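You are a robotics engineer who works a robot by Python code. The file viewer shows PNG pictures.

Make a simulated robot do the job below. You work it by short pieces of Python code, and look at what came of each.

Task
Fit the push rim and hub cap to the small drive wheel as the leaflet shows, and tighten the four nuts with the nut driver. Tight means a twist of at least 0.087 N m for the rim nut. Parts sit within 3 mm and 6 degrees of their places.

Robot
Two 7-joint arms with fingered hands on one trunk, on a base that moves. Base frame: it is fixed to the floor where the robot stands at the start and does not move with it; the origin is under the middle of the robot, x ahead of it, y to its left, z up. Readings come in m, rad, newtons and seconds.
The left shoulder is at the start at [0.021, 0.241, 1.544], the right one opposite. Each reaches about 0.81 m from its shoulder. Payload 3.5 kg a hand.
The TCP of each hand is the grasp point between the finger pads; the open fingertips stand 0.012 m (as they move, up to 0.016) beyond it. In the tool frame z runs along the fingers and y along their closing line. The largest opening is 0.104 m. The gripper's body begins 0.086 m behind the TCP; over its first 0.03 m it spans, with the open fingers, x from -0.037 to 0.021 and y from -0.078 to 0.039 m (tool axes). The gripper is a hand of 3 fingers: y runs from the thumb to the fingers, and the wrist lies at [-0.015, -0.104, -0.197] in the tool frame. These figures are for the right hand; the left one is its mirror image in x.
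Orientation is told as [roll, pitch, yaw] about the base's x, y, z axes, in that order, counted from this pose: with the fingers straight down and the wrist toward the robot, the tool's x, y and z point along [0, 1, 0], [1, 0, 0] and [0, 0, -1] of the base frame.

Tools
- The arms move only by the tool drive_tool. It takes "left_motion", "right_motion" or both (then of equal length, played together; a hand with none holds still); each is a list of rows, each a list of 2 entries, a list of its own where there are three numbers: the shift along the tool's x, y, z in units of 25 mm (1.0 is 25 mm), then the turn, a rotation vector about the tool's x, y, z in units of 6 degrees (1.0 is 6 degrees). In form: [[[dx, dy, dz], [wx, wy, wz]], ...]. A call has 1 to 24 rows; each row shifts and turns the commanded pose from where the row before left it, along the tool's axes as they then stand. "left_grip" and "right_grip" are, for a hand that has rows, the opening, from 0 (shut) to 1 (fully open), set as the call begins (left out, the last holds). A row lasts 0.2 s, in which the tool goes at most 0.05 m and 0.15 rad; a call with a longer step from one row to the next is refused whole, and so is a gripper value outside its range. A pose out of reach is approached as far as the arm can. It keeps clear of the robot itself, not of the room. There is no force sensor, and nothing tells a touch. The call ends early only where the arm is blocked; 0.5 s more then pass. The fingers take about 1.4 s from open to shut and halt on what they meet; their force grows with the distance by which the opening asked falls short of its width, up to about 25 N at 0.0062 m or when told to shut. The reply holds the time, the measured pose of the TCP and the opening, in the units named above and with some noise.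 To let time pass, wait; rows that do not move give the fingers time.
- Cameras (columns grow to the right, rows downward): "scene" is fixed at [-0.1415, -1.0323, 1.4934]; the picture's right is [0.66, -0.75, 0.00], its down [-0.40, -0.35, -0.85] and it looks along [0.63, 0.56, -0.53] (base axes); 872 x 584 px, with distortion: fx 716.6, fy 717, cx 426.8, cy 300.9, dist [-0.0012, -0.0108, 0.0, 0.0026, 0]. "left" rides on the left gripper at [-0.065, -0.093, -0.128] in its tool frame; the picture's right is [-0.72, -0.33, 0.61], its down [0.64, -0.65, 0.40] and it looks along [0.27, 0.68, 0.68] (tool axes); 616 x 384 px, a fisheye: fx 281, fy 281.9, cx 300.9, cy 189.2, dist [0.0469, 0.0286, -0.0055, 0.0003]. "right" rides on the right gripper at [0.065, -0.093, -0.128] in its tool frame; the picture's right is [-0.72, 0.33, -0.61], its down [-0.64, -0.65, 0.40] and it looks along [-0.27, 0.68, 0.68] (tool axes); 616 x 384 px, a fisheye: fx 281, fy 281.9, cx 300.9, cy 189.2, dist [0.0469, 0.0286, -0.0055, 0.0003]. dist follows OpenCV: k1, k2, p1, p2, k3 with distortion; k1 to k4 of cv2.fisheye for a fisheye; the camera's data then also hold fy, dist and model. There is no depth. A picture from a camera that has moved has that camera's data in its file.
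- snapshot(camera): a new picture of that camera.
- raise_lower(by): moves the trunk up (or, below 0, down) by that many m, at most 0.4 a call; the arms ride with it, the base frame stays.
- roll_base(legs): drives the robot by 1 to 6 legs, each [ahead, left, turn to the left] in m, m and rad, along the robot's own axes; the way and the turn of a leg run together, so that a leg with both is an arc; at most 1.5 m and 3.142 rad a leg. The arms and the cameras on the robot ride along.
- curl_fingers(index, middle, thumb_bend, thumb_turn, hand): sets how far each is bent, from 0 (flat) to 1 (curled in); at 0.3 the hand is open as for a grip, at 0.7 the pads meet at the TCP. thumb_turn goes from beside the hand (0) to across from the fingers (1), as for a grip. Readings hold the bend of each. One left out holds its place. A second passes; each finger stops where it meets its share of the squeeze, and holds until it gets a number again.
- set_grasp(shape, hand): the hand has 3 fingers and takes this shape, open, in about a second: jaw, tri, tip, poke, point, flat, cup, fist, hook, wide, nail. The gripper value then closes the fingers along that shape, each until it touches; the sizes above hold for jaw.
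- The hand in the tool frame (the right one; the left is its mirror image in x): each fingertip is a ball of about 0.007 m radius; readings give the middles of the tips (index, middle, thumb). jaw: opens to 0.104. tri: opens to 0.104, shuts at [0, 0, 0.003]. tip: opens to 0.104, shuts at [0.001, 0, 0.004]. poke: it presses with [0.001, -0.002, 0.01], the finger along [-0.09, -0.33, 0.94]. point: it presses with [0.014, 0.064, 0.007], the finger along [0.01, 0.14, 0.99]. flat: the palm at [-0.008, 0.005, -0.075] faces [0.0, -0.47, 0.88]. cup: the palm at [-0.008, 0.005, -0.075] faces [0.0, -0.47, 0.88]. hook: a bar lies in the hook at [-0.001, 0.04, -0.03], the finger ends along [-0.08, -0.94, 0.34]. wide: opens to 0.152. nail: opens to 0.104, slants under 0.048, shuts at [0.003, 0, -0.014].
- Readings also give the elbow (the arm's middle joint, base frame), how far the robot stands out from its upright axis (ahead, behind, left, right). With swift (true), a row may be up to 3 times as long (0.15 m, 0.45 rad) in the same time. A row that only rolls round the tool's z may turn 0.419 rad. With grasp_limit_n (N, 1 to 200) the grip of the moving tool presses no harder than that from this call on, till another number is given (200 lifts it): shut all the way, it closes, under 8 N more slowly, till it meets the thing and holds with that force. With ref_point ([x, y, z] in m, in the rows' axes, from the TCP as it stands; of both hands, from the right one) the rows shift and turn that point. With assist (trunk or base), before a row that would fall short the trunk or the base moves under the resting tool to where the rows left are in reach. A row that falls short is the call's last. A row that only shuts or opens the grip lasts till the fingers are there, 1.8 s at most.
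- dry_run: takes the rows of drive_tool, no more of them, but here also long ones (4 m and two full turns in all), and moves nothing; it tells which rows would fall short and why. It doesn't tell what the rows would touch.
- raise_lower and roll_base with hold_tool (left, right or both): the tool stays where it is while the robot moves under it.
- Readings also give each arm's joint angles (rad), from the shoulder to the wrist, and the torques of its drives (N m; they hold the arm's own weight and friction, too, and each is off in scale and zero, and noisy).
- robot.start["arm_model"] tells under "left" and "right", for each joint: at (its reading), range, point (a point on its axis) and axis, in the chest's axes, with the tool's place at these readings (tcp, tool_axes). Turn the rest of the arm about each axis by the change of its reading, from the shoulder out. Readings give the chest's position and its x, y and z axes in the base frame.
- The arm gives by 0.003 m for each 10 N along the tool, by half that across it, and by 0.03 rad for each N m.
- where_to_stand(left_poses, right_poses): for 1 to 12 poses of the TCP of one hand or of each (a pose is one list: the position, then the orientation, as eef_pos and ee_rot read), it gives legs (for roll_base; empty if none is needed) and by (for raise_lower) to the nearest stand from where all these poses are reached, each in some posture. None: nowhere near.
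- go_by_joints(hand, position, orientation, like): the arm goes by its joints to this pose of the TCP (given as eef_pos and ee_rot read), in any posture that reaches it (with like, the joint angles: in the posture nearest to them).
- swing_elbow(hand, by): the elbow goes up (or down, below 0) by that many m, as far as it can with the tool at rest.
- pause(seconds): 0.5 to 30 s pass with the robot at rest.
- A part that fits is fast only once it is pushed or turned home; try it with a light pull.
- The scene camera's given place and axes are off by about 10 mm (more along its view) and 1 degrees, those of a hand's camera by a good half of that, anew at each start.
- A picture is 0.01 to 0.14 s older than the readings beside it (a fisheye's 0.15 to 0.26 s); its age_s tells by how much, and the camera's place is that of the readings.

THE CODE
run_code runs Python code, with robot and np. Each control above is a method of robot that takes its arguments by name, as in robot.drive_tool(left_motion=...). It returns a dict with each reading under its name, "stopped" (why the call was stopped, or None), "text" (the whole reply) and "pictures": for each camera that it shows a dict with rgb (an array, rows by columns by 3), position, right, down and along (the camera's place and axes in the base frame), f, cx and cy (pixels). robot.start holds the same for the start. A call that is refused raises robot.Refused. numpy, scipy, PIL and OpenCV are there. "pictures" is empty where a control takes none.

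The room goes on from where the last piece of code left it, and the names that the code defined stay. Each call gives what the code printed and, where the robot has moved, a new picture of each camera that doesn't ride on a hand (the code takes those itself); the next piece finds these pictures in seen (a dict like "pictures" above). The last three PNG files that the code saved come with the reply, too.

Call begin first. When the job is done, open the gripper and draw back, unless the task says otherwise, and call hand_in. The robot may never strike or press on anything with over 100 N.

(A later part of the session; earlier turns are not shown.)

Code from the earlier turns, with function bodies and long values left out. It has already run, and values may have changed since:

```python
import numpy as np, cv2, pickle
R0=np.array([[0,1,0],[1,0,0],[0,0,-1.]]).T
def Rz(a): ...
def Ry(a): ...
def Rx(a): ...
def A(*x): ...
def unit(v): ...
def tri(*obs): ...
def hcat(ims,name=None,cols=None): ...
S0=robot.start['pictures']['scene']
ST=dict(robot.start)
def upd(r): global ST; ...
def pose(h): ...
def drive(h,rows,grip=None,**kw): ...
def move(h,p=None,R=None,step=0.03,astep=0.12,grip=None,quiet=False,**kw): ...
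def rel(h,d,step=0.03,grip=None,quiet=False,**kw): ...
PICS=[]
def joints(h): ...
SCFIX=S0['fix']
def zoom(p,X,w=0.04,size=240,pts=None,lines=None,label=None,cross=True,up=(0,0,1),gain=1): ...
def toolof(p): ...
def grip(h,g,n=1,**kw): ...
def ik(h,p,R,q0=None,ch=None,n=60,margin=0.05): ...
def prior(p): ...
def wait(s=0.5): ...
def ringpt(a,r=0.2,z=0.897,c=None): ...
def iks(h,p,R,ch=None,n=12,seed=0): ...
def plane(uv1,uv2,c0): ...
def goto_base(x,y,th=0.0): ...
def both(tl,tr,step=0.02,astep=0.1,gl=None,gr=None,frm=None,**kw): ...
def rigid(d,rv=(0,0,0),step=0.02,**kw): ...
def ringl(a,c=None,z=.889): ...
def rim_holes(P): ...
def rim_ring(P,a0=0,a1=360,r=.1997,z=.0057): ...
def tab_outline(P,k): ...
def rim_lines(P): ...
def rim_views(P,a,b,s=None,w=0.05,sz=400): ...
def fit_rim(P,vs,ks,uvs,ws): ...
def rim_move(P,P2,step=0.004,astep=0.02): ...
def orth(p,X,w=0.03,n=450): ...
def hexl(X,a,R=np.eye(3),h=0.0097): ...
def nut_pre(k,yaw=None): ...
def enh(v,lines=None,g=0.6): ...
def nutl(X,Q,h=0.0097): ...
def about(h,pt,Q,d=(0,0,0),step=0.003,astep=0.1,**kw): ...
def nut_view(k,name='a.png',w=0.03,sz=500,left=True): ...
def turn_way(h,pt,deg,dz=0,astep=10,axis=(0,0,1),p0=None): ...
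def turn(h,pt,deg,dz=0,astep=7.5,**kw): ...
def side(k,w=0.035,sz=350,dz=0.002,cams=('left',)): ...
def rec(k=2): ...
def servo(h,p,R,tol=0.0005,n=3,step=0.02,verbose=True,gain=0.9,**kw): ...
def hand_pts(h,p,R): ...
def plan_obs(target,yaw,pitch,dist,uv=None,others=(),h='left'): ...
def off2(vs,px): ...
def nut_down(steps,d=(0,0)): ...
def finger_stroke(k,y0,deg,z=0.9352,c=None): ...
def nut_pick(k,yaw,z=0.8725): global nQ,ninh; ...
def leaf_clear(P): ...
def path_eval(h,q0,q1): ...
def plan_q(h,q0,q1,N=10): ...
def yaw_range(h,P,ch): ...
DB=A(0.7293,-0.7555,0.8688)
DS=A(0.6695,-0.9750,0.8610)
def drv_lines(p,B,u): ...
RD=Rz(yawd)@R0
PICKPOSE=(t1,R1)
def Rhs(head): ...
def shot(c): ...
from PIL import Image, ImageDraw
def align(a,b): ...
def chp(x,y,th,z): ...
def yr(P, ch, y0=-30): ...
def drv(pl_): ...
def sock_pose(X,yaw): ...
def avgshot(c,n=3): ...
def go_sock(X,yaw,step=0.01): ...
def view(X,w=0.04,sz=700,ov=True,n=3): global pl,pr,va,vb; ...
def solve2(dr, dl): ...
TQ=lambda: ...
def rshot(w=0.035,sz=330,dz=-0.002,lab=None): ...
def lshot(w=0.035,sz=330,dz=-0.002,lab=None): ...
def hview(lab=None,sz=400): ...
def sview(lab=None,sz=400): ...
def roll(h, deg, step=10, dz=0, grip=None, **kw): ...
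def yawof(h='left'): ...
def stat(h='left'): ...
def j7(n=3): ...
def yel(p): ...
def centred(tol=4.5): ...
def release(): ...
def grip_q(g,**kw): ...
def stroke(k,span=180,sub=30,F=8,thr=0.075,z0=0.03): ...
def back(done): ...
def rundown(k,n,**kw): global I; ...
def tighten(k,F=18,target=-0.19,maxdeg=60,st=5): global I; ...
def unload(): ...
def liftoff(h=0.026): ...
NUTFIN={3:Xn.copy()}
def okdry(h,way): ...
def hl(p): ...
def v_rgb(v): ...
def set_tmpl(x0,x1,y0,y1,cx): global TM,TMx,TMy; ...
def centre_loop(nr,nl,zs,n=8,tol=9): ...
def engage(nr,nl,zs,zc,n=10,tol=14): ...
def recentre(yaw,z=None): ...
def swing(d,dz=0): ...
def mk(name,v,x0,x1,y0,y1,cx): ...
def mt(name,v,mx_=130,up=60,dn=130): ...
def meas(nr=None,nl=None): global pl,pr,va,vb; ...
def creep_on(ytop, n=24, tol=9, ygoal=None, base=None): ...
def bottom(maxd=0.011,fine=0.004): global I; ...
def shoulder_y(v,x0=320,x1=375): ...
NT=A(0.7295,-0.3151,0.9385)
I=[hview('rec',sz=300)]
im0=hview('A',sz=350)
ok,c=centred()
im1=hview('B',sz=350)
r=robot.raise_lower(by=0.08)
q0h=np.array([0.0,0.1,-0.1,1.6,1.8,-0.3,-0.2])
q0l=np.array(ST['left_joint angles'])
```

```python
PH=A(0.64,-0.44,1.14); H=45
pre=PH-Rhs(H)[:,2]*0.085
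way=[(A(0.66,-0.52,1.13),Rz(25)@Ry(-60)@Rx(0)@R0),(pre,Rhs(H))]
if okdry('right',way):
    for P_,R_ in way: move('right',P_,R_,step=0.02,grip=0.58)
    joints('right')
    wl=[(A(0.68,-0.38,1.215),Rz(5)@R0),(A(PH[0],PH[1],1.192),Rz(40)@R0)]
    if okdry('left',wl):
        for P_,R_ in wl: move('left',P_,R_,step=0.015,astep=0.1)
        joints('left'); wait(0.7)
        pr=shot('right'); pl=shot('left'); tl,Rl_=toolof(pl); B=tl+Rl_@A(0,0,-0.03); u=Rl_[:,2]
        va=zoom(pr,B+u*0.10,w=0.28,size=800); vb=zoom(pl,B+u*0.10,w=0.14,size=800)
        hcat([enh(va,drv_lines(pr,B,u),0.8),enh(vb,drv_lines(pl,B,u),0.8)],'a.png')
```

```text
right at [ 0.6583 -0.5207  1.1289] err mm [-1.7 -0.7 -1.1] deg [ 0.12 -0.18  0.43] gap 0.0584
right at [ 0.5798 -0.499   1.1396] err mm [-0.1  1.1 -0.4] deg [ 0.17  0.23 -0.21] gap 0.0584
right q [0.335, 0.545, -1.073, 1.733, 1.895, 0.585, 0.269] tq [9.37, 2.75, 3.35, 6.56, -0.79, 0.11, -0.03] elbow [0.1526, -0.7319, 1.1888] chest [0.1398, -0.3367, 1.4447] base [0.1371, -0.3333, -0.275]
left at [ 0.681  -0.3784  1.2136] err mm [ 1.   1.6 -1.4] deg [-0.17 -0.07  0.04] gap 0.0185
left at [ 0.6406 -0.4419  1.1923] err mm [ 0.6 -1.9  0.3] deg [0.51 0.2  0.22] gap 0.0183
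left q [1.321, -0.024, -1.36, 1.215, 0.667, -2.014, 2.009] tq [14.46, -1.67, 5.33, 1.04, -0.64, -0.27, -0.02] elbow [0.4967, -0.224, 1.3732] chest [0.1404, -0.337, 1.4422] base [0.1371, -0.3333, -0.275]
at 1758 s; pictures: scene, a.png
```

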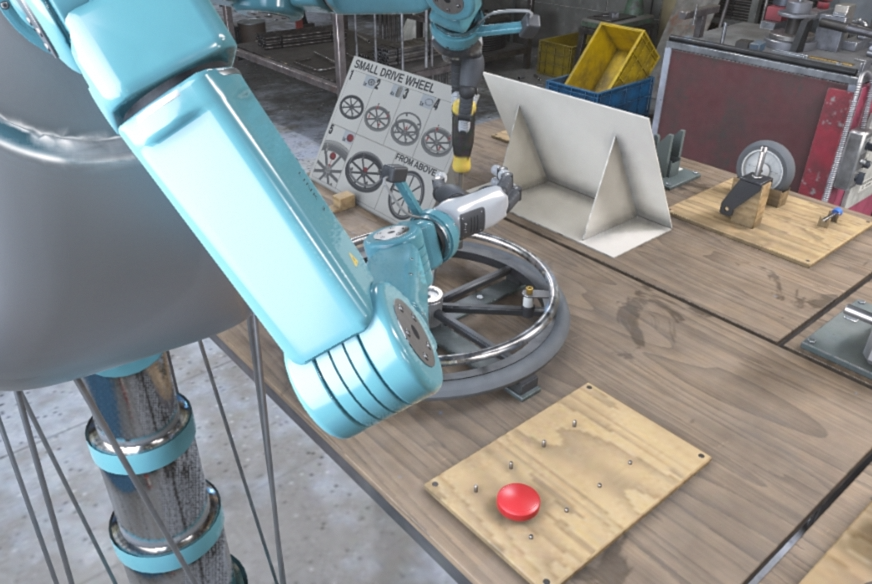

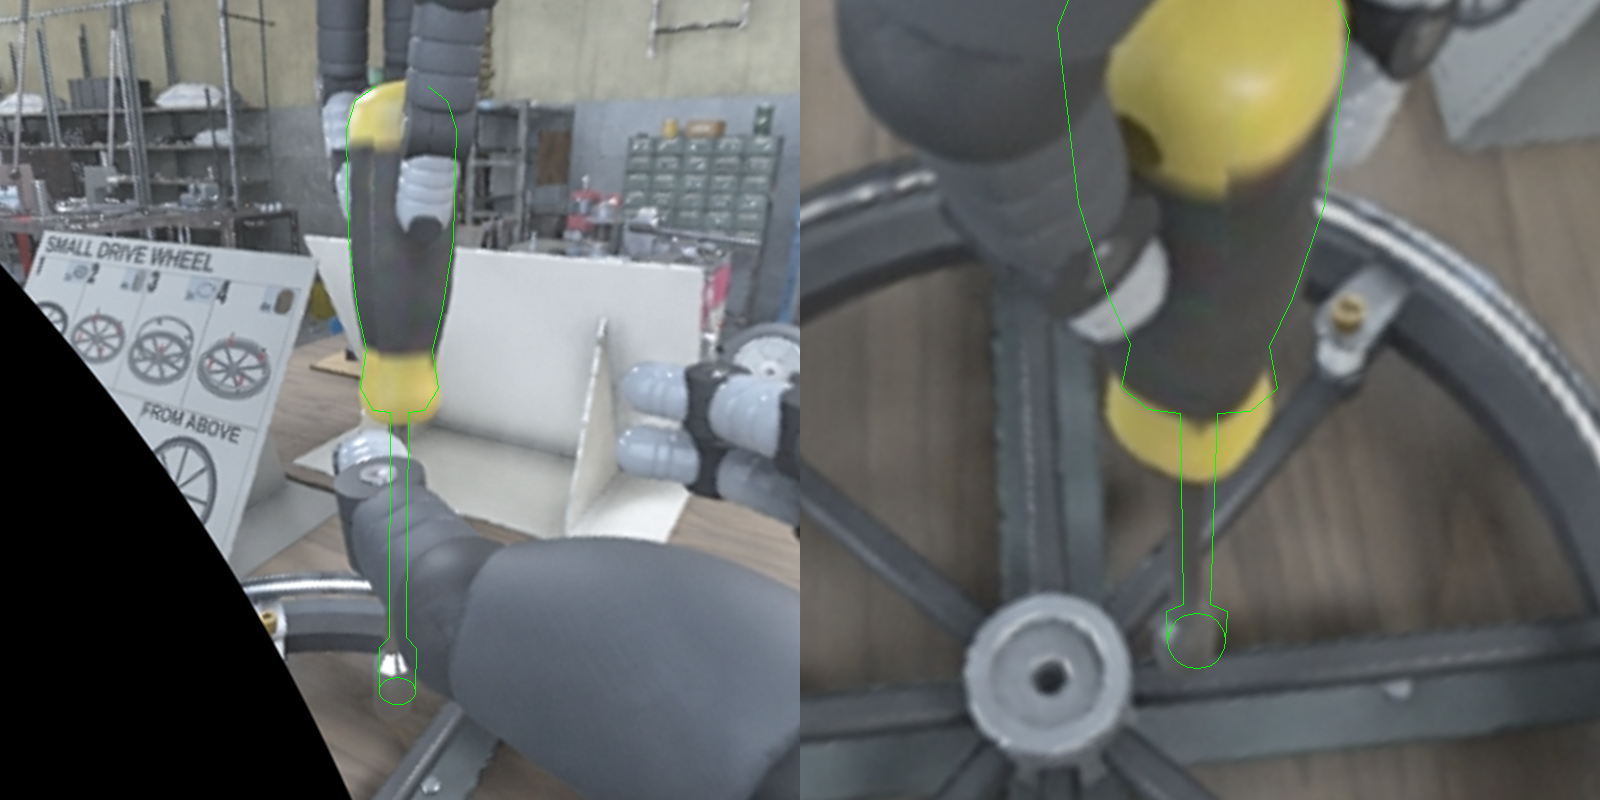

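```python
Xc,e1=tri((va,(400,390)),(vb,(390,402))); Xs,e2=tri((va,(394,697)),(vb,(383,645))); print(Xc,e1,Xs,e2)
u=unit(Xs-Xc); B=Xc-u*0.096; print(B,u,tl)
dB_l=Rl_.T@(B-tl); du_l=Rl_.T@u
roll('left',5,step=5); wait(0.5)
pl=shot('left'); tl,Rl_=toolof(pl); B=tl+Rl_@dB_l; u=Rl_@du_l
neck=B+u*0.0845
Rr=align(A(0,0,1),-u)@Rhs(H)
pr=shot('right'); t,R=toolof(pr); p0,R0_=pose('right')
tgt=neck-Rr@A(0,-0.001,0.002)
print(neck,u,tgt)
if okdry('right',[(tgt+(p0-t),Rr)]):
    move('right',tgt+(p0-t)-Rr[:,2]*0.04,Rr,step=0.015)
    move('right',tgt+(p0-t),Rr,step=0.008); wait(0.7)
    pr=shot('right'); pl=shot('left'); t,R=toolof(pr); print(R.T@(neck-t),R.T@u)
    va=zoom(pr,B+u*0.08,w=0.2,size=700); vb=zoom(pl,B+u*0.09,w=0.14,size=700)
    hcat([enh(va,drv_lines(pr,B,u),0.8),enh(vb,drv_lines(pl,B,u),0.8)],'a.png')
```

```text
[ 0.6397 -0.4421  1.1259] [1.6 3.2] [ 0.6378 -0.4398  0.9942] [0.1 0.1]
[ 0.641  -0.4438  1.2219] [-0.0141  0.0176 -0.9997] [ 0.6424 -0.4408  1.1917]
[ 0.6394 -0.4424  1.1372] [-0.0116  0.0189 -0.9998] [ 0.6387 -0.4445  1.1371]
right at [ 0.6103 -0.4727  1.1394] err mm [-0.4 -0.2  2.6] deg [-0.31 -0.06 -0.09] gap 0.0584
right at [ 0.6385 -0.4449  1.1359] err mm [-0.5 -0.7 -1.1] deg [ 0.34 -0.06 -0.04] gap 0.0584
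[ 0.001  -0.0012  0.002 ] [-1.      0.0041 -0.0046]
at 1763 s; pictures: scene, a.png
```

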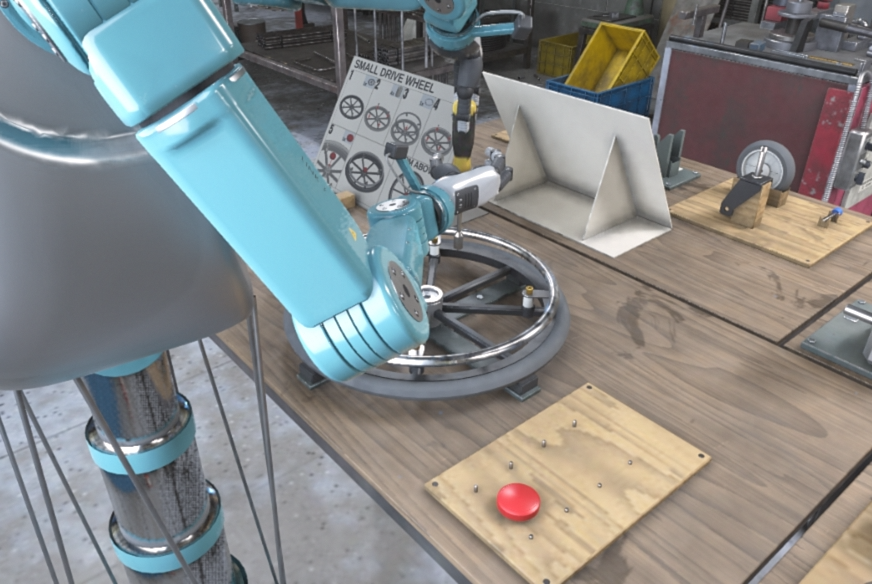

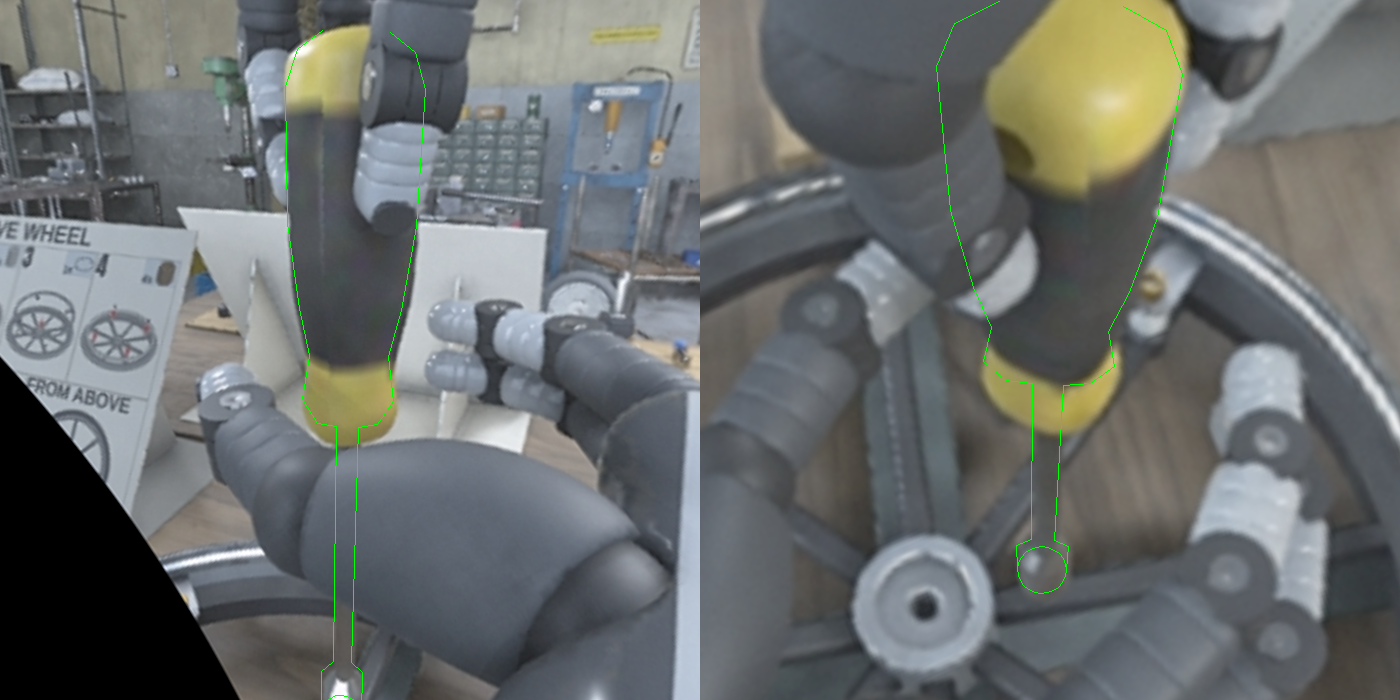

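```python
grip('right',0.0,grasp_limit_n=14); wait(0.8)
print(ST['right_finger_gap'],ST['right_fingertips'],ST['left_finger_gap'])
pr=shot('right'); pl=shot('left')
va=zoom(pr,B+u*0.08,w=0.2,size=700); vb=zoom(pl,B+u*0.09,w=0.14,size=700)
hcat([enh(va,drv_lines(pr,B,u),0.8),enh(vb,drv_lines(pl,B,u),0.8)],'a.png')
```

```text
right gap 0.0183 tips [[0.0083, 0.0157, 0.004], [-0.0077, 0.0172, 0.0036], [0.0003, -0.0201, 0.0029]] bend [0.63, 0.63, 0.62, 1.0]
0.0193 [[0.0082, 0.0154, 0.0037], [-0.0092, 0.0165, 0.0031], [0.0005, -0.019, 0.0029]] 0.0185
at 1765 s; pictures: scene, a.png
```

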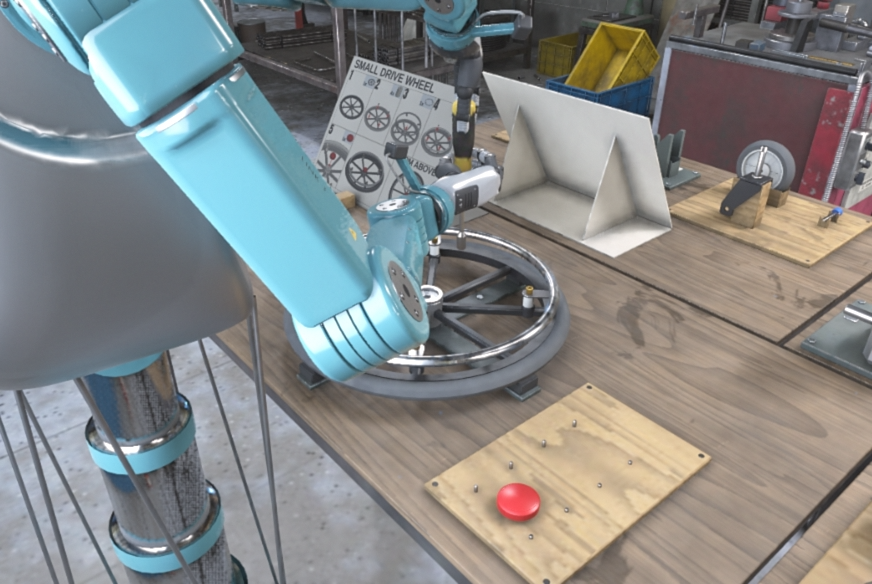

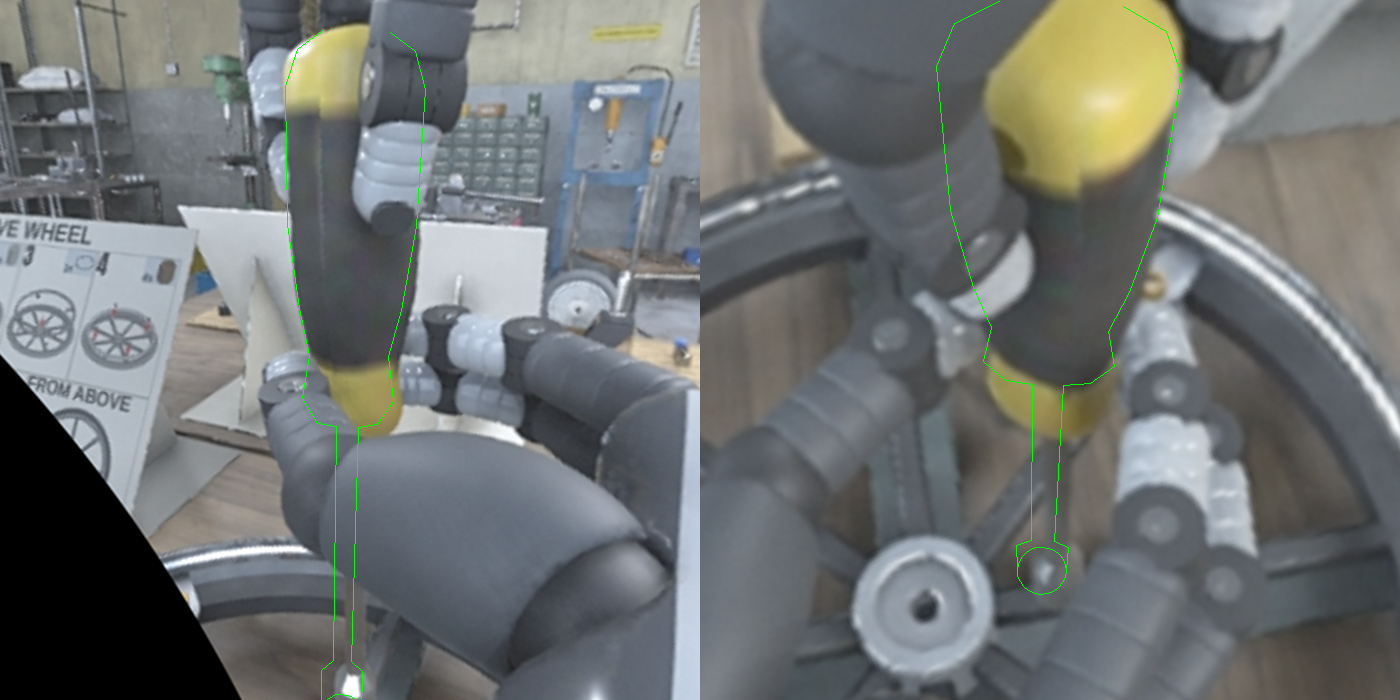

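```python
grip('left',0.29); wait(0.5); print(ST['right_finger_gap'])
grip('left',0.62); wait(0.6); print(ST['right_finger_gap'],ST['right_fingertips'])
pr=shot('right'); va=zoom(pr,B+u*0.08,w=0.2,size=600); im0=enh(va,drv_lines(pr,B,u),0.8)
t,R=pose('left')
way=[(t+A(0,0,0.03),Rz(20)@R0),(t+A(0,0,0.065),Rz(0)@R0),(A(0.62,-0.33,1.27),Rz(-35)@Ry(-15)@R0)]
if okdry('left',way):
    for P_,R_ in way: move('left',P_,R_,step=0.015,astep=0.1)
wait(0.6)
pr=shot('right'); pl=shot('left')
va=zoom(pr,B+u*0.10,w=0.28,size=700); vb=zoom(pl,B+u*0.10,w=0.28,size=700)
hcat([enh(va,drv_lines(pr,B,u),0.8),enh(vb,drv_lines(pl,B,u),0.8)],'a.png'); im0.save('b.png')
```

```text
left gap 0.0317 tips [[-0.0081, 0.0228, 0.0043], [0.009, 0.0225, 0.004], [0.0002, -0.0247, 0.0038]] bend [0.58, 0.59, 0.58, 1.0]
0.0197
left gap 0.0635 tips [[-0.0089, 0.0396, 0.0037], [0.0087, 0.0394, 0.0038], [0.0004, -0.04, 0.0032]] bend [0.45, 0.45, 0.46, 1.0]
0.02 [[0.0081, 0.0143, 0.004], [-0.0092, 0.0165, 0.0031], [0.0005, -0.019, 0.0029]]
left at [ 0.6392 -0.4405  1.2223] err mm [-1.3  0.4 -1.5] deg [-0.14 -0.11  0.05] gap 0.0636
left at [ 0.6422 -0.4411  1.2585] err mm [ 1.7 -0.2 -0.3] deg [-0.06 -0.34 -0.11] gap 0.0636
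left at [ 0.6179 -0.3305  1.2713] err mm [-2.1 -0.5  1.3] deg [0.07 0.29 0.13] gap 0.0636
at 1774 s; pictures: scene, a.png, b.png
```

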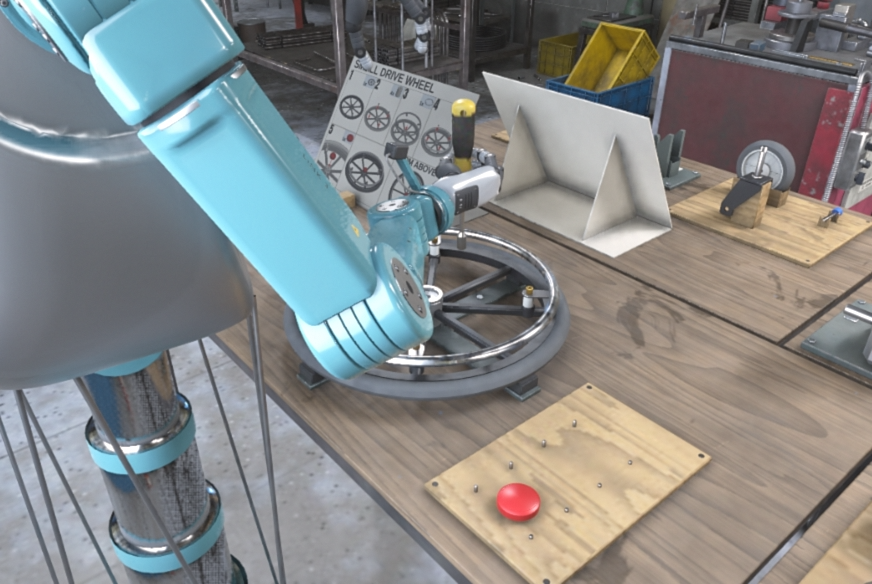

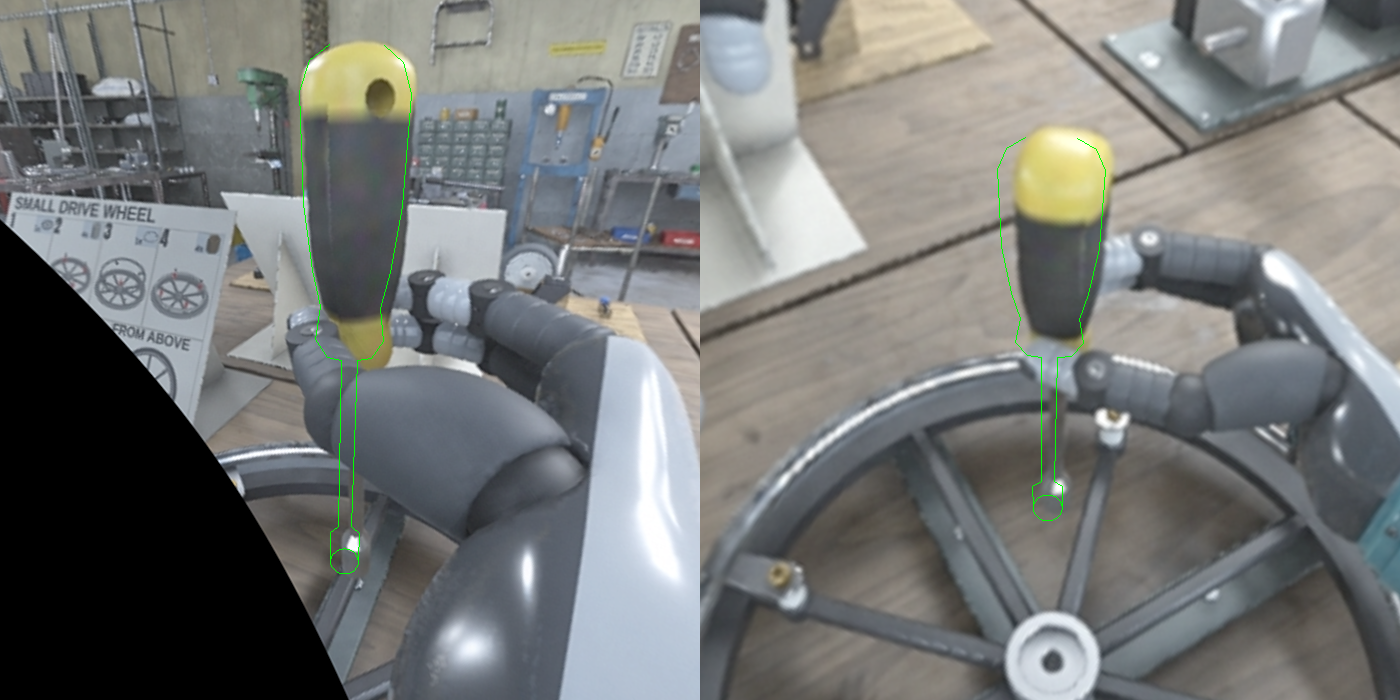

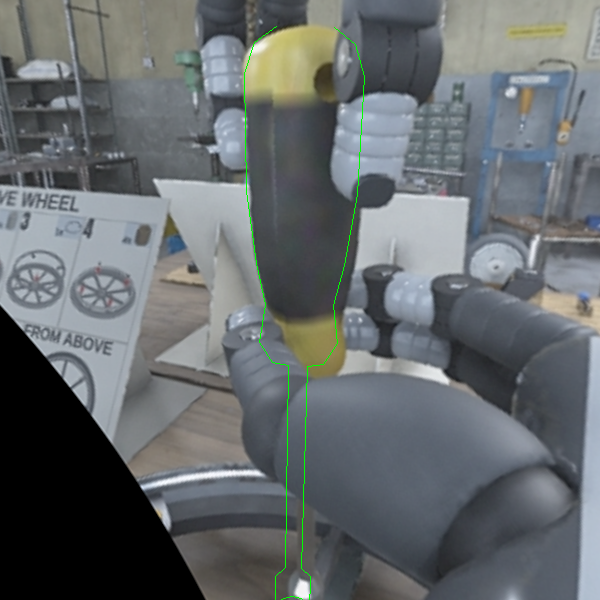

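```python
X1,e1=tri((va,(360,92)),(vb,(363,172))); X2,e2=tri((va,(352,546)),(vb,(357,491))); print(X1,e1,X2,e2)
u=unit(X2-X1); B=X1-u*0.012; t,R=toolof(pr); dB_r=R.T@(B-t); du_r=R.T@u; print(dB_r,du_r)
move('left',A(0.56,-0.18,1.25),Rz(-35)@Ry(-15)@R0,step=0.025,grip=0.15); joints('left')
move('right',A(0.62,-0.62,1.14),Rhs(42),step=0.02)
x,y,th=ST['robot x, y, heading']; tx,ty,tt=0.120,-0.427,0.0
dx,dy=tx-x,ty-y; ah=np.cos(th)*dx+np.sin(th)*dy; lf=-np.sin(th)*dx+np.cos(th)*dy
r=robot.roll_base(legs=[[float(ah),float(lf),0],[0,0,float(tt-th)]]); upd(r); print(r['stopped'],ST['robot x, y, heading'],pose('right')[0],pose('left')[0],ST['right_finger_gap'])
print(PICKPOSE, DB, DS)
```

```text
[ 0.6371 -0.4459  1.2097] [0.3 0.2] [ 0.6358 -0.4442  1.0097] [0.3 0.3]
[ 0.0858 -0.0032 -0.0006] [-0.9999  0.015  -0.0084]
left at [ 0.5758 -0.2129  1.254 ] err mm [ 15.8 -32.9   4. ] deg [ 0.    0.19 -0.32] gap 0.0147
left q [1.408, 1.431, -1.511, 2.51, 0.728, -0.916, 1.021] tq [6.56, 0.67, 5.57, -0.33, -0.39, 0.3, 0.0] elbow [0.3717, 0.1561, 1.433] chest [0.1398, -0.3373, 1.444] base [0.1371, -0.3333, -0.275]
right at [ 0.6198 -0.6185  1.1391] err mm [-0.2  1.5 -0.9] deg [0.13 0.03 0.04] gap 0.0186
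None [0.12, -0.4263, -0.011] [ 0.6608 -0.5711  1.1394] [ 0.5089 -0.1918  1.2537] 0.0185
(array([ 0.7066, -0.8368,  0.8695]), array([[ 0.2613,  0.9653,  0.0043],
       [ 0.9653, -0.2613, -0.002 ],
       [-0.0008,  0.0047, -1.    ]])) [ 0.7293 -0.7555  0.8688] [ 0.6695 -0.975   0.861 ]
at 1781 s; pictures: scene
```

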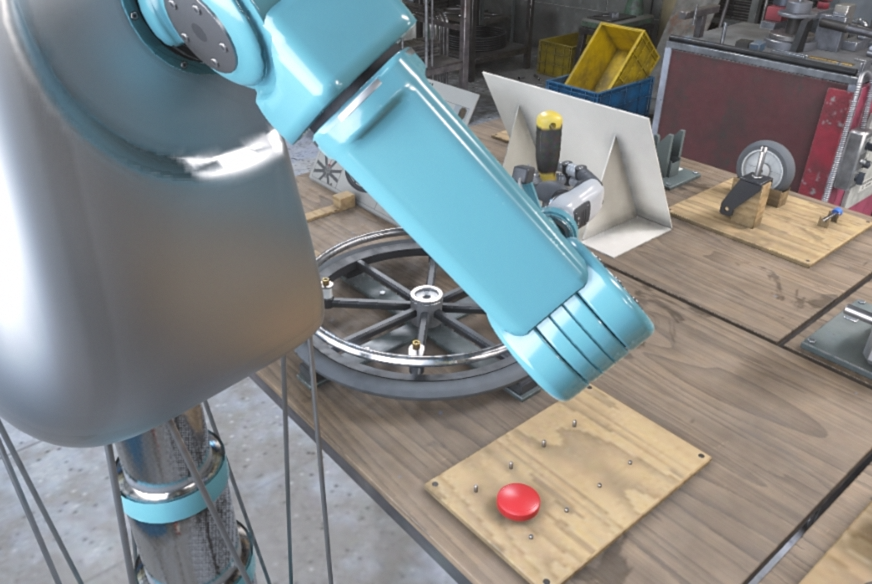

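```python
wl=[(A(0.60,-0.16,1.22),Rz(-25)@Ry(-20)@R0)]
if okdry('left',wl): move('left',*wl[0],step=0.02)
r=robot.swing_elbow(hand='left',by=-0.08); upd(r); joints('left')
RP_=PICKPOSE[1]; PP=PICKPOSE[0]
way=[(A(0.66,-0.70,1.13),Rhs(50)),(A(PP[0],PP[1],1.045),RD)]
if okdry('right',way):
    for P_,R_ in way: move('right',P_,R_,step=0.02,astep=0.09)
    joints('right')
    r=robot.raise_lower(by=-0.125); upd(r); print(r['stopped'],pose('right')[0],pose('left')[0]); joints('right')
    wait(0.5)
    pr=shot('right'); ps=shot('scene'); t,R=toolof(pr); B=t+R@dB_r; u=R@du_r; print(B,u,ST['right_finger_gap'])
    va=zoom(pr,B+u*0.11,w=0.28,size=700); vb=zoom(ps,B+u*0.11,w=0.28,size=700)
    hcat([enh(va,drv_lines(pr,B,u),0.8),enh(vb,drv_lines(ps,B,u),0.8)],'a.png')
```

```text
left at [ 0.6013 -0.1598  1.2195] err mm [ 1.3  0.2 -0.5] deg [ 0.    0.13 -0.23] gap 0.0154
left q [0.49, 1.178, -0.552, 2.103, 0.911, -0.764, 0.403] tq [8.23, 7.19, 5.93, 1.49, -0.27, 0.67, 0.09] elbow [0.2287, 0.0851, 1.3421] chest [0.124, -0.427, 1.4442] base [0.12, -0.4262, -0.009]
right at [ 0.6618 -0.6986  1.1305] err mm [1.8 1.4 0.5] deg [0.04 0.12 0.01] gap 0.0177
right at [ 0.7055 -0.8379  1.0446] err mm [-1.1 -1.1 -0.4] deg [-0.08 -0.28 -0.12] gap 0.0187
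right q [0.742, 0.653, -0.646, 1.087, 0.571, -0.935, 0.506] tq [15.92, 7.86, 3.84, 5.17, -0.19, 0.46, -0.04] elbow [0.3235, -0.8406, 1.2725] chest [0.1232, -0.4266, 1.4452] base [0.12, -0.4262, -0.009]
None [ 0.7054 -0.8371  0.9198] [ 0.5994 -0.1586  1.0954]
right q [0.641, 0.571, -0.354, 1.196, 0.435, -1.038, 0.389] tq [15.04, 7.47, 3.14, 5.84, -0.25, 0.65, 0.0] elbow [0.3196, -0.8244, 1.1194] chest [0.1379, -0.4277, 1.3195] base [0.1199, -0.4262, -0.009]
[ 0.7259 -0.7527  0.9205] [-0.2522 -0.9676  0.007 ] 0.0184
at 1793 s; pictures: scene, a.png
```

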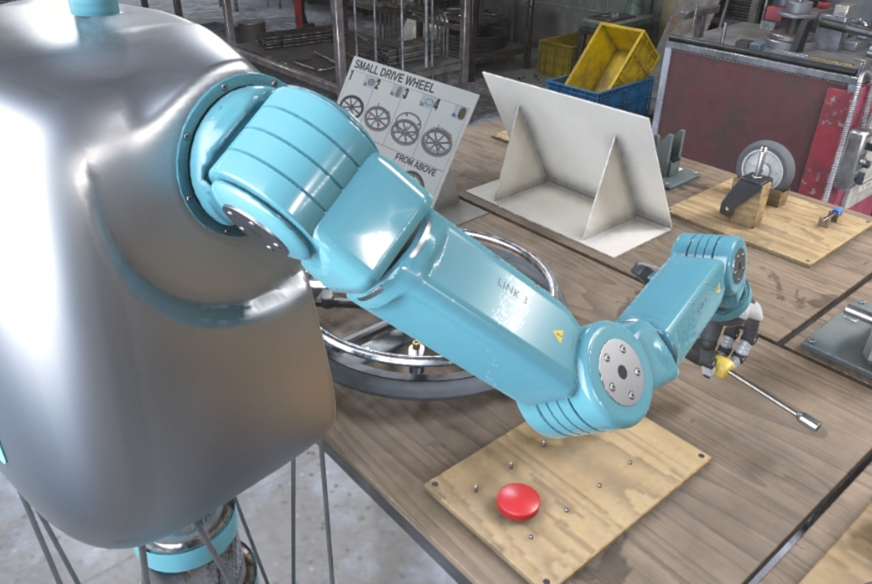

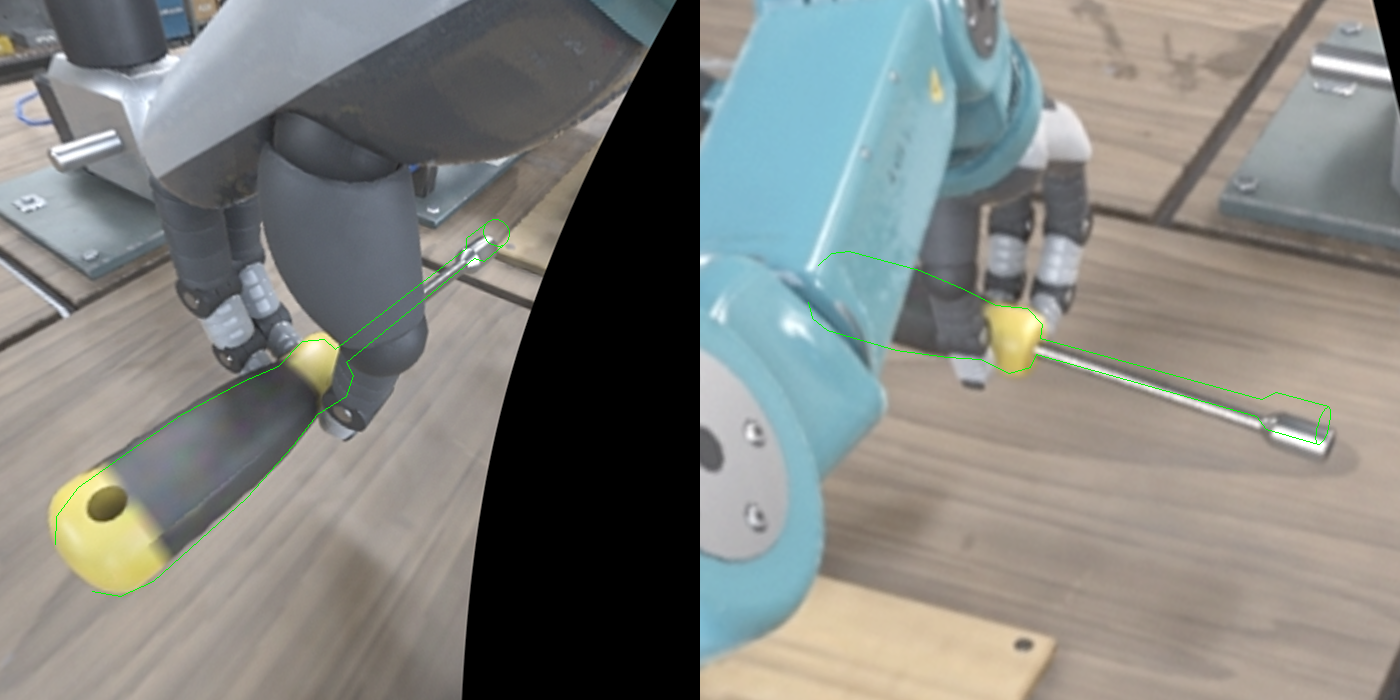

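```python
RT=lambda: np.array(ST['right_joint torques'])
p0,_=pose('right')
move('right',A(PP[0],PP[1],0.882)+(p0-t),RD,step=0.01); wait(0.5); base=RT(); print(base)
for i in range(9):
    rel('right',A(0,0,-0.002),step=0.001,quiet=True); wait(0.5); dt=RT()-base; z=pose('right')[0][2]; print(round(z,4),np.round(dt,2),ST['right_finger_gap'])
    if dt[0]+dt[3]<-2.0 or z<0.8665: break
pr=shot('right'); ps=shot('scene'); u0=unit(DS-DB)
va=zoom(pr,DB+u0*0.11,w=0.28,size=700); vb=zoom(ps,DB+u0*0.11,w=0.28,size=700)
hcat([enh(va,drv_lines(pr,DB,u0),0.8),enh(vb,drv_lines(ps,DB,u0),0.8)],'a.png')
```

```text
right at [ 0.7062 -0.8371  0.8807] err mm [-0.5  0.1 -0.3] deg [-0.14  0.16 -0.12] gap 0.0177
[14.75  8.35  3.    6.37 -0.14  0.58  0.02]
0.8788 [ 0.23 -0.83  0.01 -0.2  -0.01 -0.01  0.  ] 0.0177
0.8774 [ 0.3  -0.3  -0.08 -0.08 -0.02  0.    0.  ] 0.0178
0.8757 [ 0.33 -0.59  0.   -0.09 -0.02 -0.02 -0.01] 0.0177
0.8742 [ 0.28 -0.59  0.01 -0.16 -0.02 -0.03  0.01] 0.0177
0.8715 [ 0.3  -0.75  0.01 -0.04  0.01  0.01  0.01] 0.0164
0.8691 [ 0.25 -0.75 -0.09 -0.03  0.01  0.    0.  ] 0.0164
0.8658 [ 0.25 -0.91 -0.08 -0.21  0.    0.    0.  ] 0.0164
at 1803 s; pictures: scene, a.png
```

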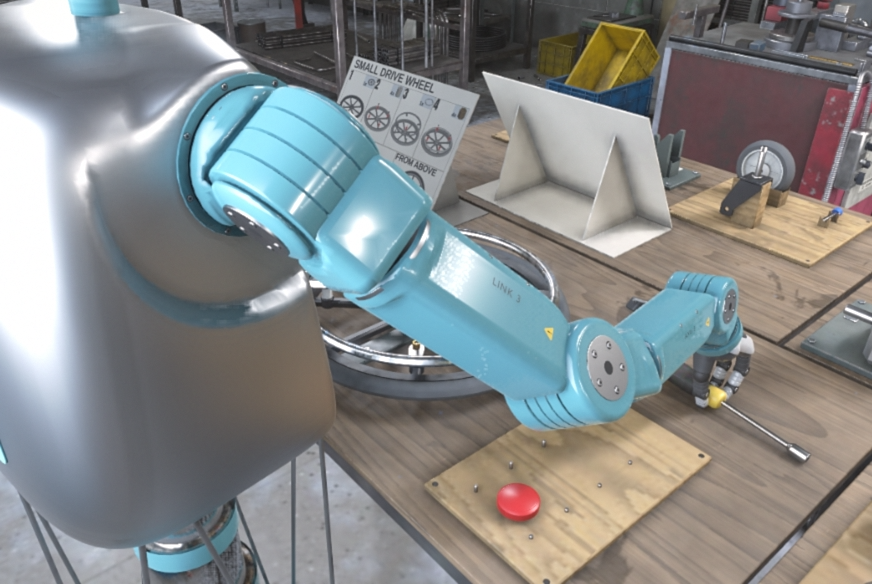

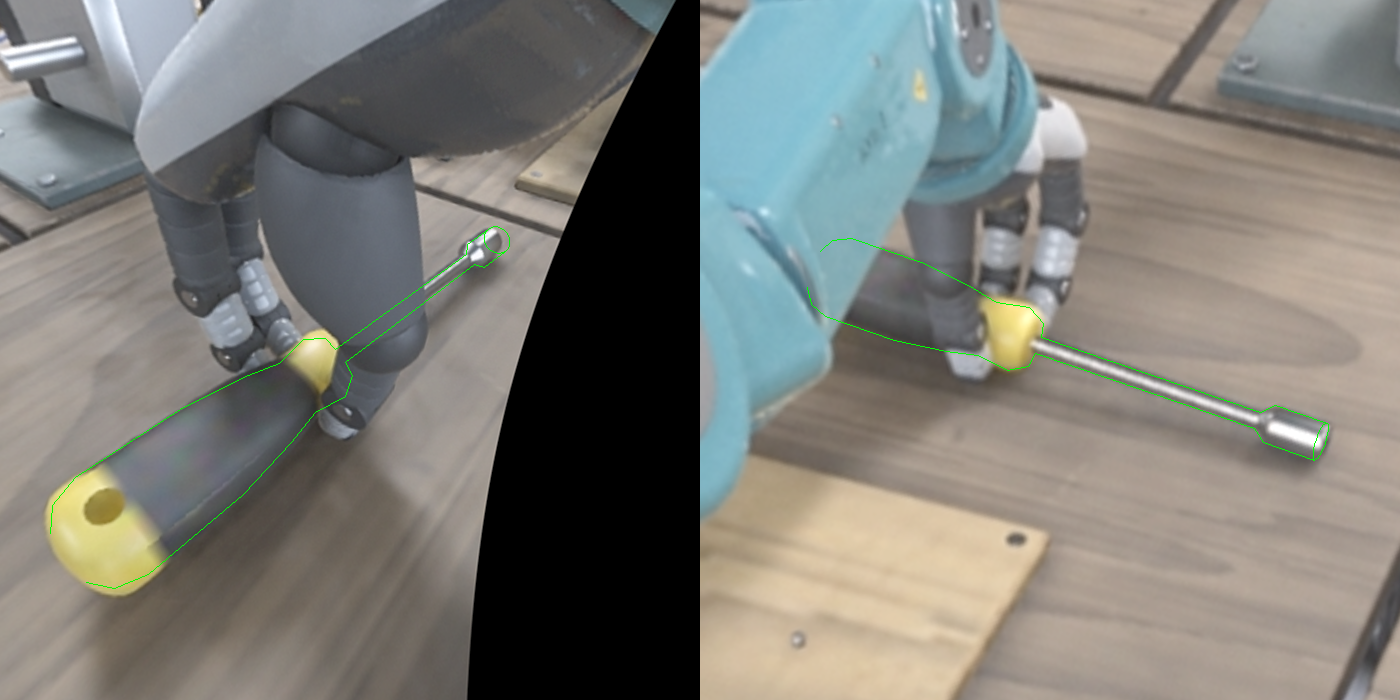

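```python
grip('right',0.26); wait(0.5); grip('right',0.5); wait(0.5)
rel('right',A(0,0,0.02),step=0.005); rel('right',A(0,0,0.07),step=0.02); wait(0.6)
pr=shot('right'); va=zoom(pr,DB+u0*0.11,w=0.28,size=600)
way=[(A(0.55,-0.76,1.02),Rz(0)@R0)]
if okdry('right',way): move('right',*way[0],step=0.025)
joints('right'); wait(0.5)
ps=shot('scene'); s0=dict(S0) if isinstance(S0,dict) and 'rgb' in S0 else S0['scene']; s0['fix']=SCFIX
hcat([enh(va,drv_lines(pr,DB,u0),0.8),enh(zoom(ps,DB+u0*0.11,w=0.28,size=600),drv_lines(ps,DB,u0),0.8),enh(zoom(s0,DB+u0*0.11,w=0.28,size=600),drv_lines(s0,DB,u0),0.8)],'a.png')
```

```text
right gap 0.0255 tips [[0.0085, 0.0195, 0.004], [-0.0087, 0.0199, 0.0041], [-0.0002, -0.0219, 0.0033]] bend [0.59, 0.6, 0.6, 1.0]
right gap 0.0499 tips [[0.0094, 0.0327, 0.0037], [-0.0087, 0.0331, 0.0045], [-0.001, -0.0327, 0.0035]] bend [0.5, 0.5, 0.51, 1.0]
right at [ 0.7075 -0.8383  0.8867] moved mm [ 0.8 -0.3 20.5] gap 0.0499
right at [ 0.707  -0.8367  0.9562] moved mm [-0.5  1.6 69.5] gap 0.0499
right at [ 0.5481 -0.7629  1.0231] err mm [-1.9 -2.9  3.1] deg [ 0.06 -0.06  0.11] gap 0.0499
right q [0.19, 0.871, -0.127, 2.166, 0.658, -1.41, 0.517] tq [7.46, 10.84, 4.41, 4.26, -0.14, 0.54, 0.05] elbow [0.2106, -0.8956, 1.1259] chest [0.1383, -0.4277, 1.3194] base [0.12, -0.4262, -0.009]
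at 1812 s; pictures: scene, a.png
```

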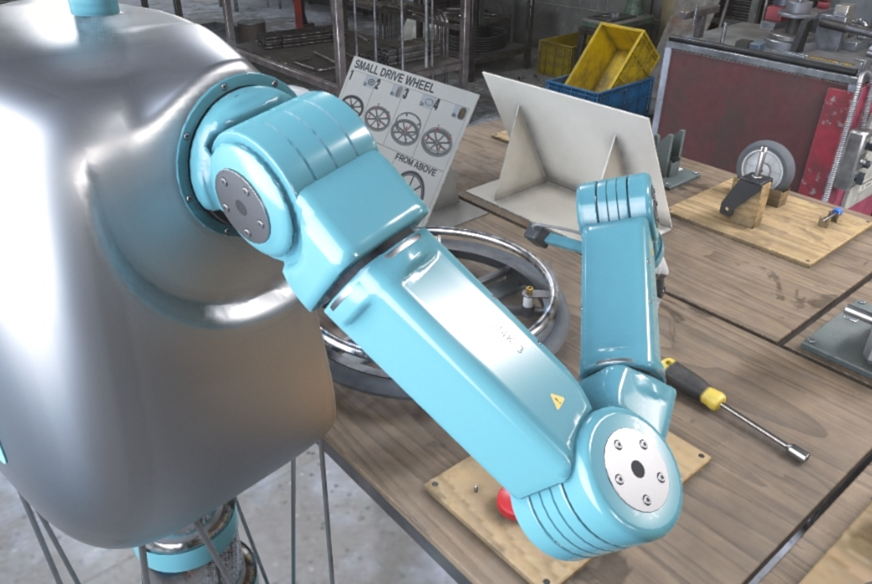

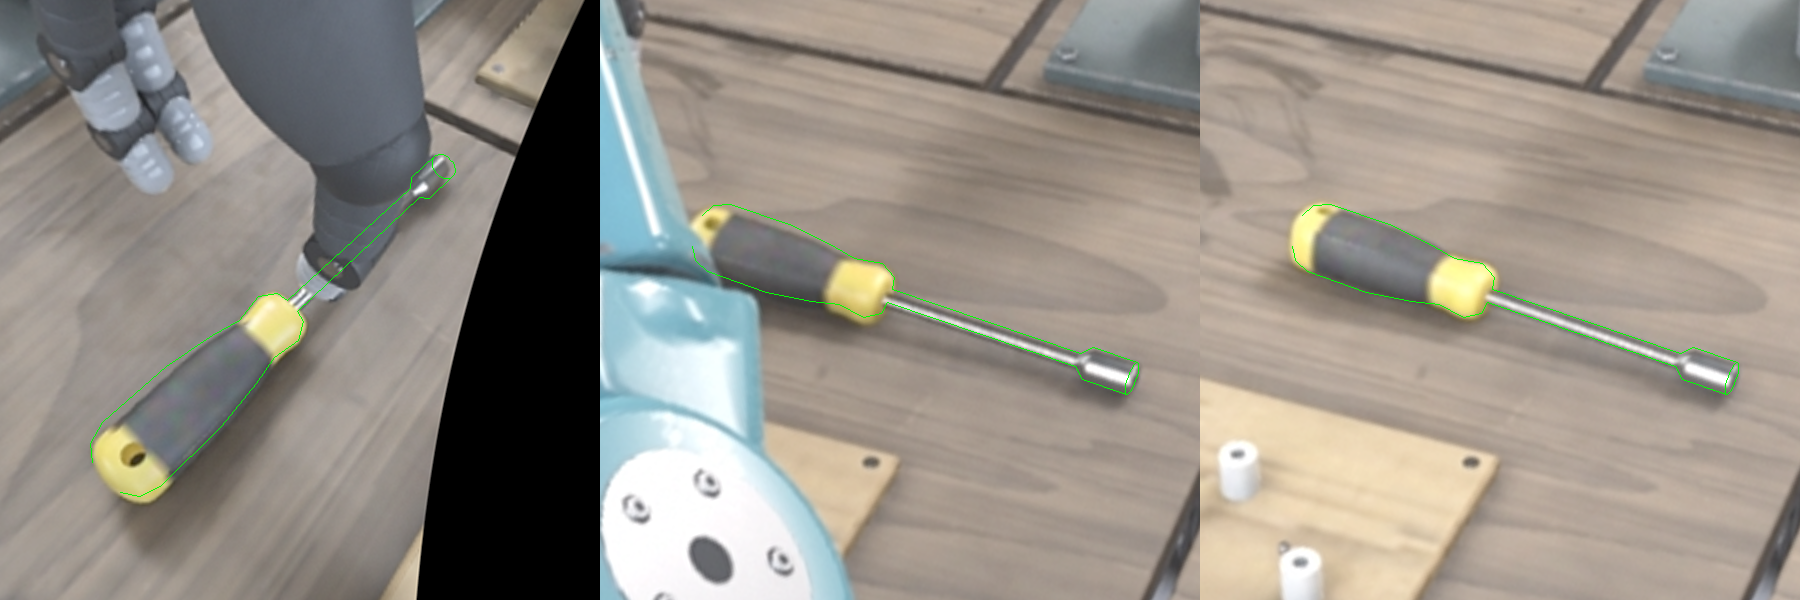

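```python
PL=list(PICS if isinstance(PICS,list) else PICS.values())
old=[q for q in PL if q['cam']=='right' and 655<q['st']['time_s']<675]
print([(q['id'],q['st']['time_s'],np.round(q['st']['right_eef_pos'],3)) for q in old])
side_=unit(np.cross(u0,A(0,0,1))); up_=np.cross(side_,u0); print(side_,up_)
def ticks(p):
    C=DB+u0*0.0115; L=[]
    for a in range(-60,61,15):
        dvec=up_*np.cos(np.radians(a))+side_*np.sin(np.radians(a))
        ln=0.008 if a==0 else 0.003
        L.append(np.array([C+dvec*0.0145-u0*ln,C+dvec*0.0145+u0*ln]))
    return L+drv_lines(p,DB,u0)
ims=[]
for q in old[:3]+[pr,s0,ps]:
    if 'fix' not in q: prior(q)
    ims.append(enh(zoom(q,DB+u0*0.015,w=0.07,size=450),ticks(q),0.8))
hcat(ims,'a.png',3)
```

```text
[(385, 656.5, array([ 0.693, -0.541,  0.937])), (387, 660.6, array([ 0.694, -0.541,  0.972])), (388, 669.0, array([ 0.708, -0.835,  0.899])), (389, 670.0, array([ 0.707, -0.837,  0.892])), (390, 670.5, array([ 0.707, -0.837,  0.892])), (391, 672.1, array([ 0.707, -0.838,  0.869])), (392, 674.7, array([ 0.707, -0.838,  0.869]))]
[-0.9648  0.2629  0.    ] [-0.009  -0.0331  0.9994]
at 1812 s; pictures: a.png
```

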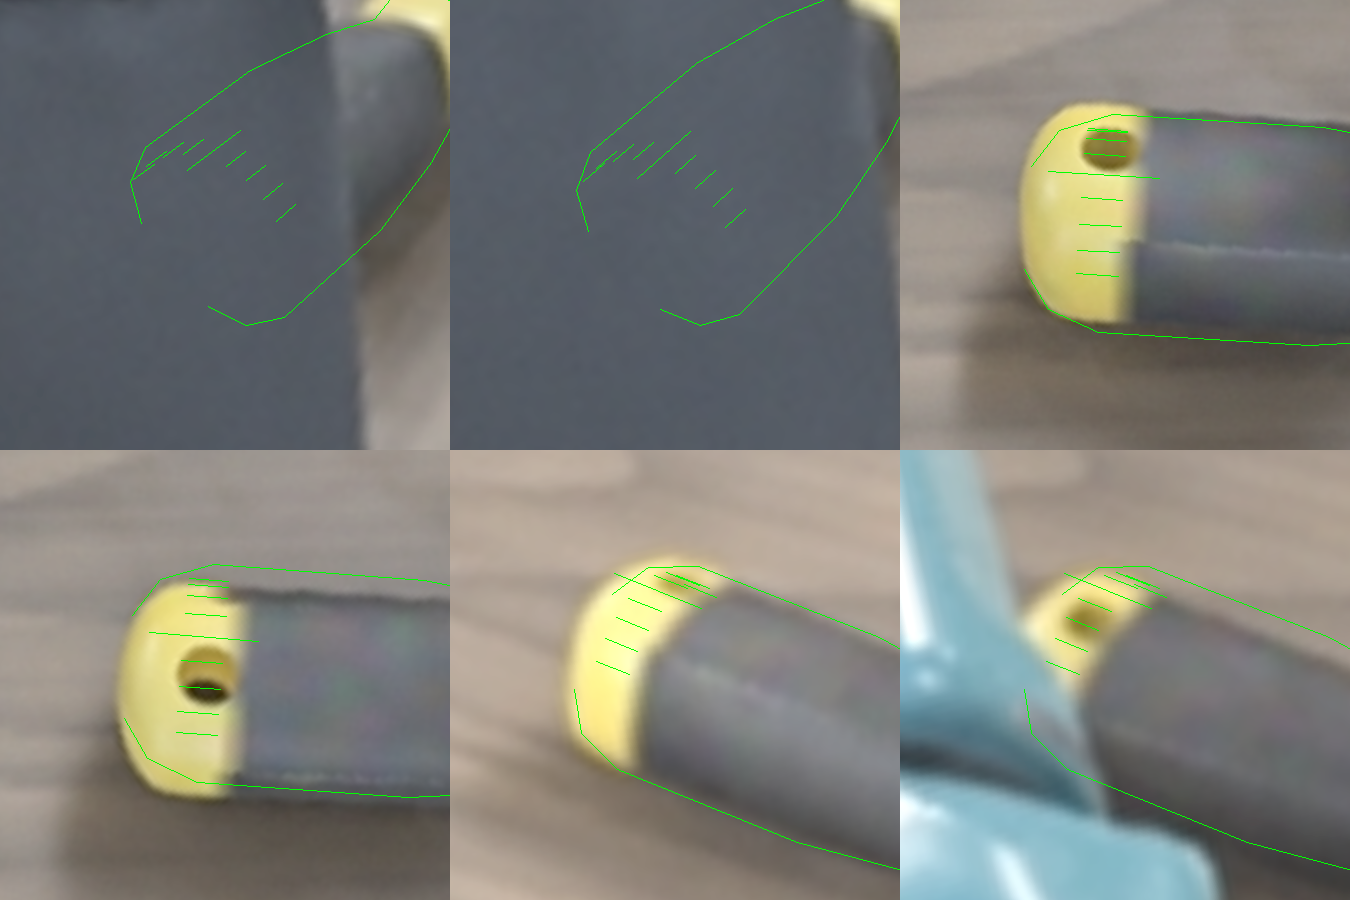

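```python
r=robot.set_grasp(shape='poke',hand='right'); upd(r); print(ST['right_fingertips'],ST['right_shape'])
Cc=DB+u0*0.035+side_*0.0025
tip=A(0.001,-0.002,0.01)
st_=Cc+side_*0.004; st_[2]=0.8835
Pk=st_-RD@tip
way=[(Pk+A(0,0,0.06),RD),(Pk+A(0,0,0.012),RD)]
if okdry('right',way):
    move('right',*way[0],step=0.025); wait(0.5)
    pr=shot('right'); t,R=toolof(pr); p0,_=pose('right'); offr=p0-t
    move('right',Pk+A(0,0,0.008)+offr,RD,step=0.012); wait(0.6)
    pr=shot('right'); print(toolof(pr)[0]+toolof(pr)[1]@tip,st_,ST['right_fingertips'])
    hcat([enh(zoom(pr,DB+u0*0.03,w=0.1,size=600),ticks(pr),0.8),Image.fromarray(pr['rgb'])],'a.png')
```

```text
[[0.0016, 0.0059, 0.005], [-0.0081, -0.0032, -0.0406], [0.01, 0.0033, -0.0383]] poke
right at [ 0.7173 -0.7881  0.9513] err mm [ 1.8  0.9 -2.2] deg [0.03 0.11 0.46] gap 0.0
right at [ 0.7145 -0.7894  0.9004] err mm [-1.1  0.5  0.1] deg [-0.04  0.07 -0.06] gap 0.0
[ 0.7128 -0.7873  0.8916] [ 0.7138 -0.7875  0.8835] [[0.002, -0.0002, 0.0026], [-0.009, -0.0037, -0.0466], [0.0056, -0.0025, -0.0404]]
at 1819 s; pictures: scene, a.png
```

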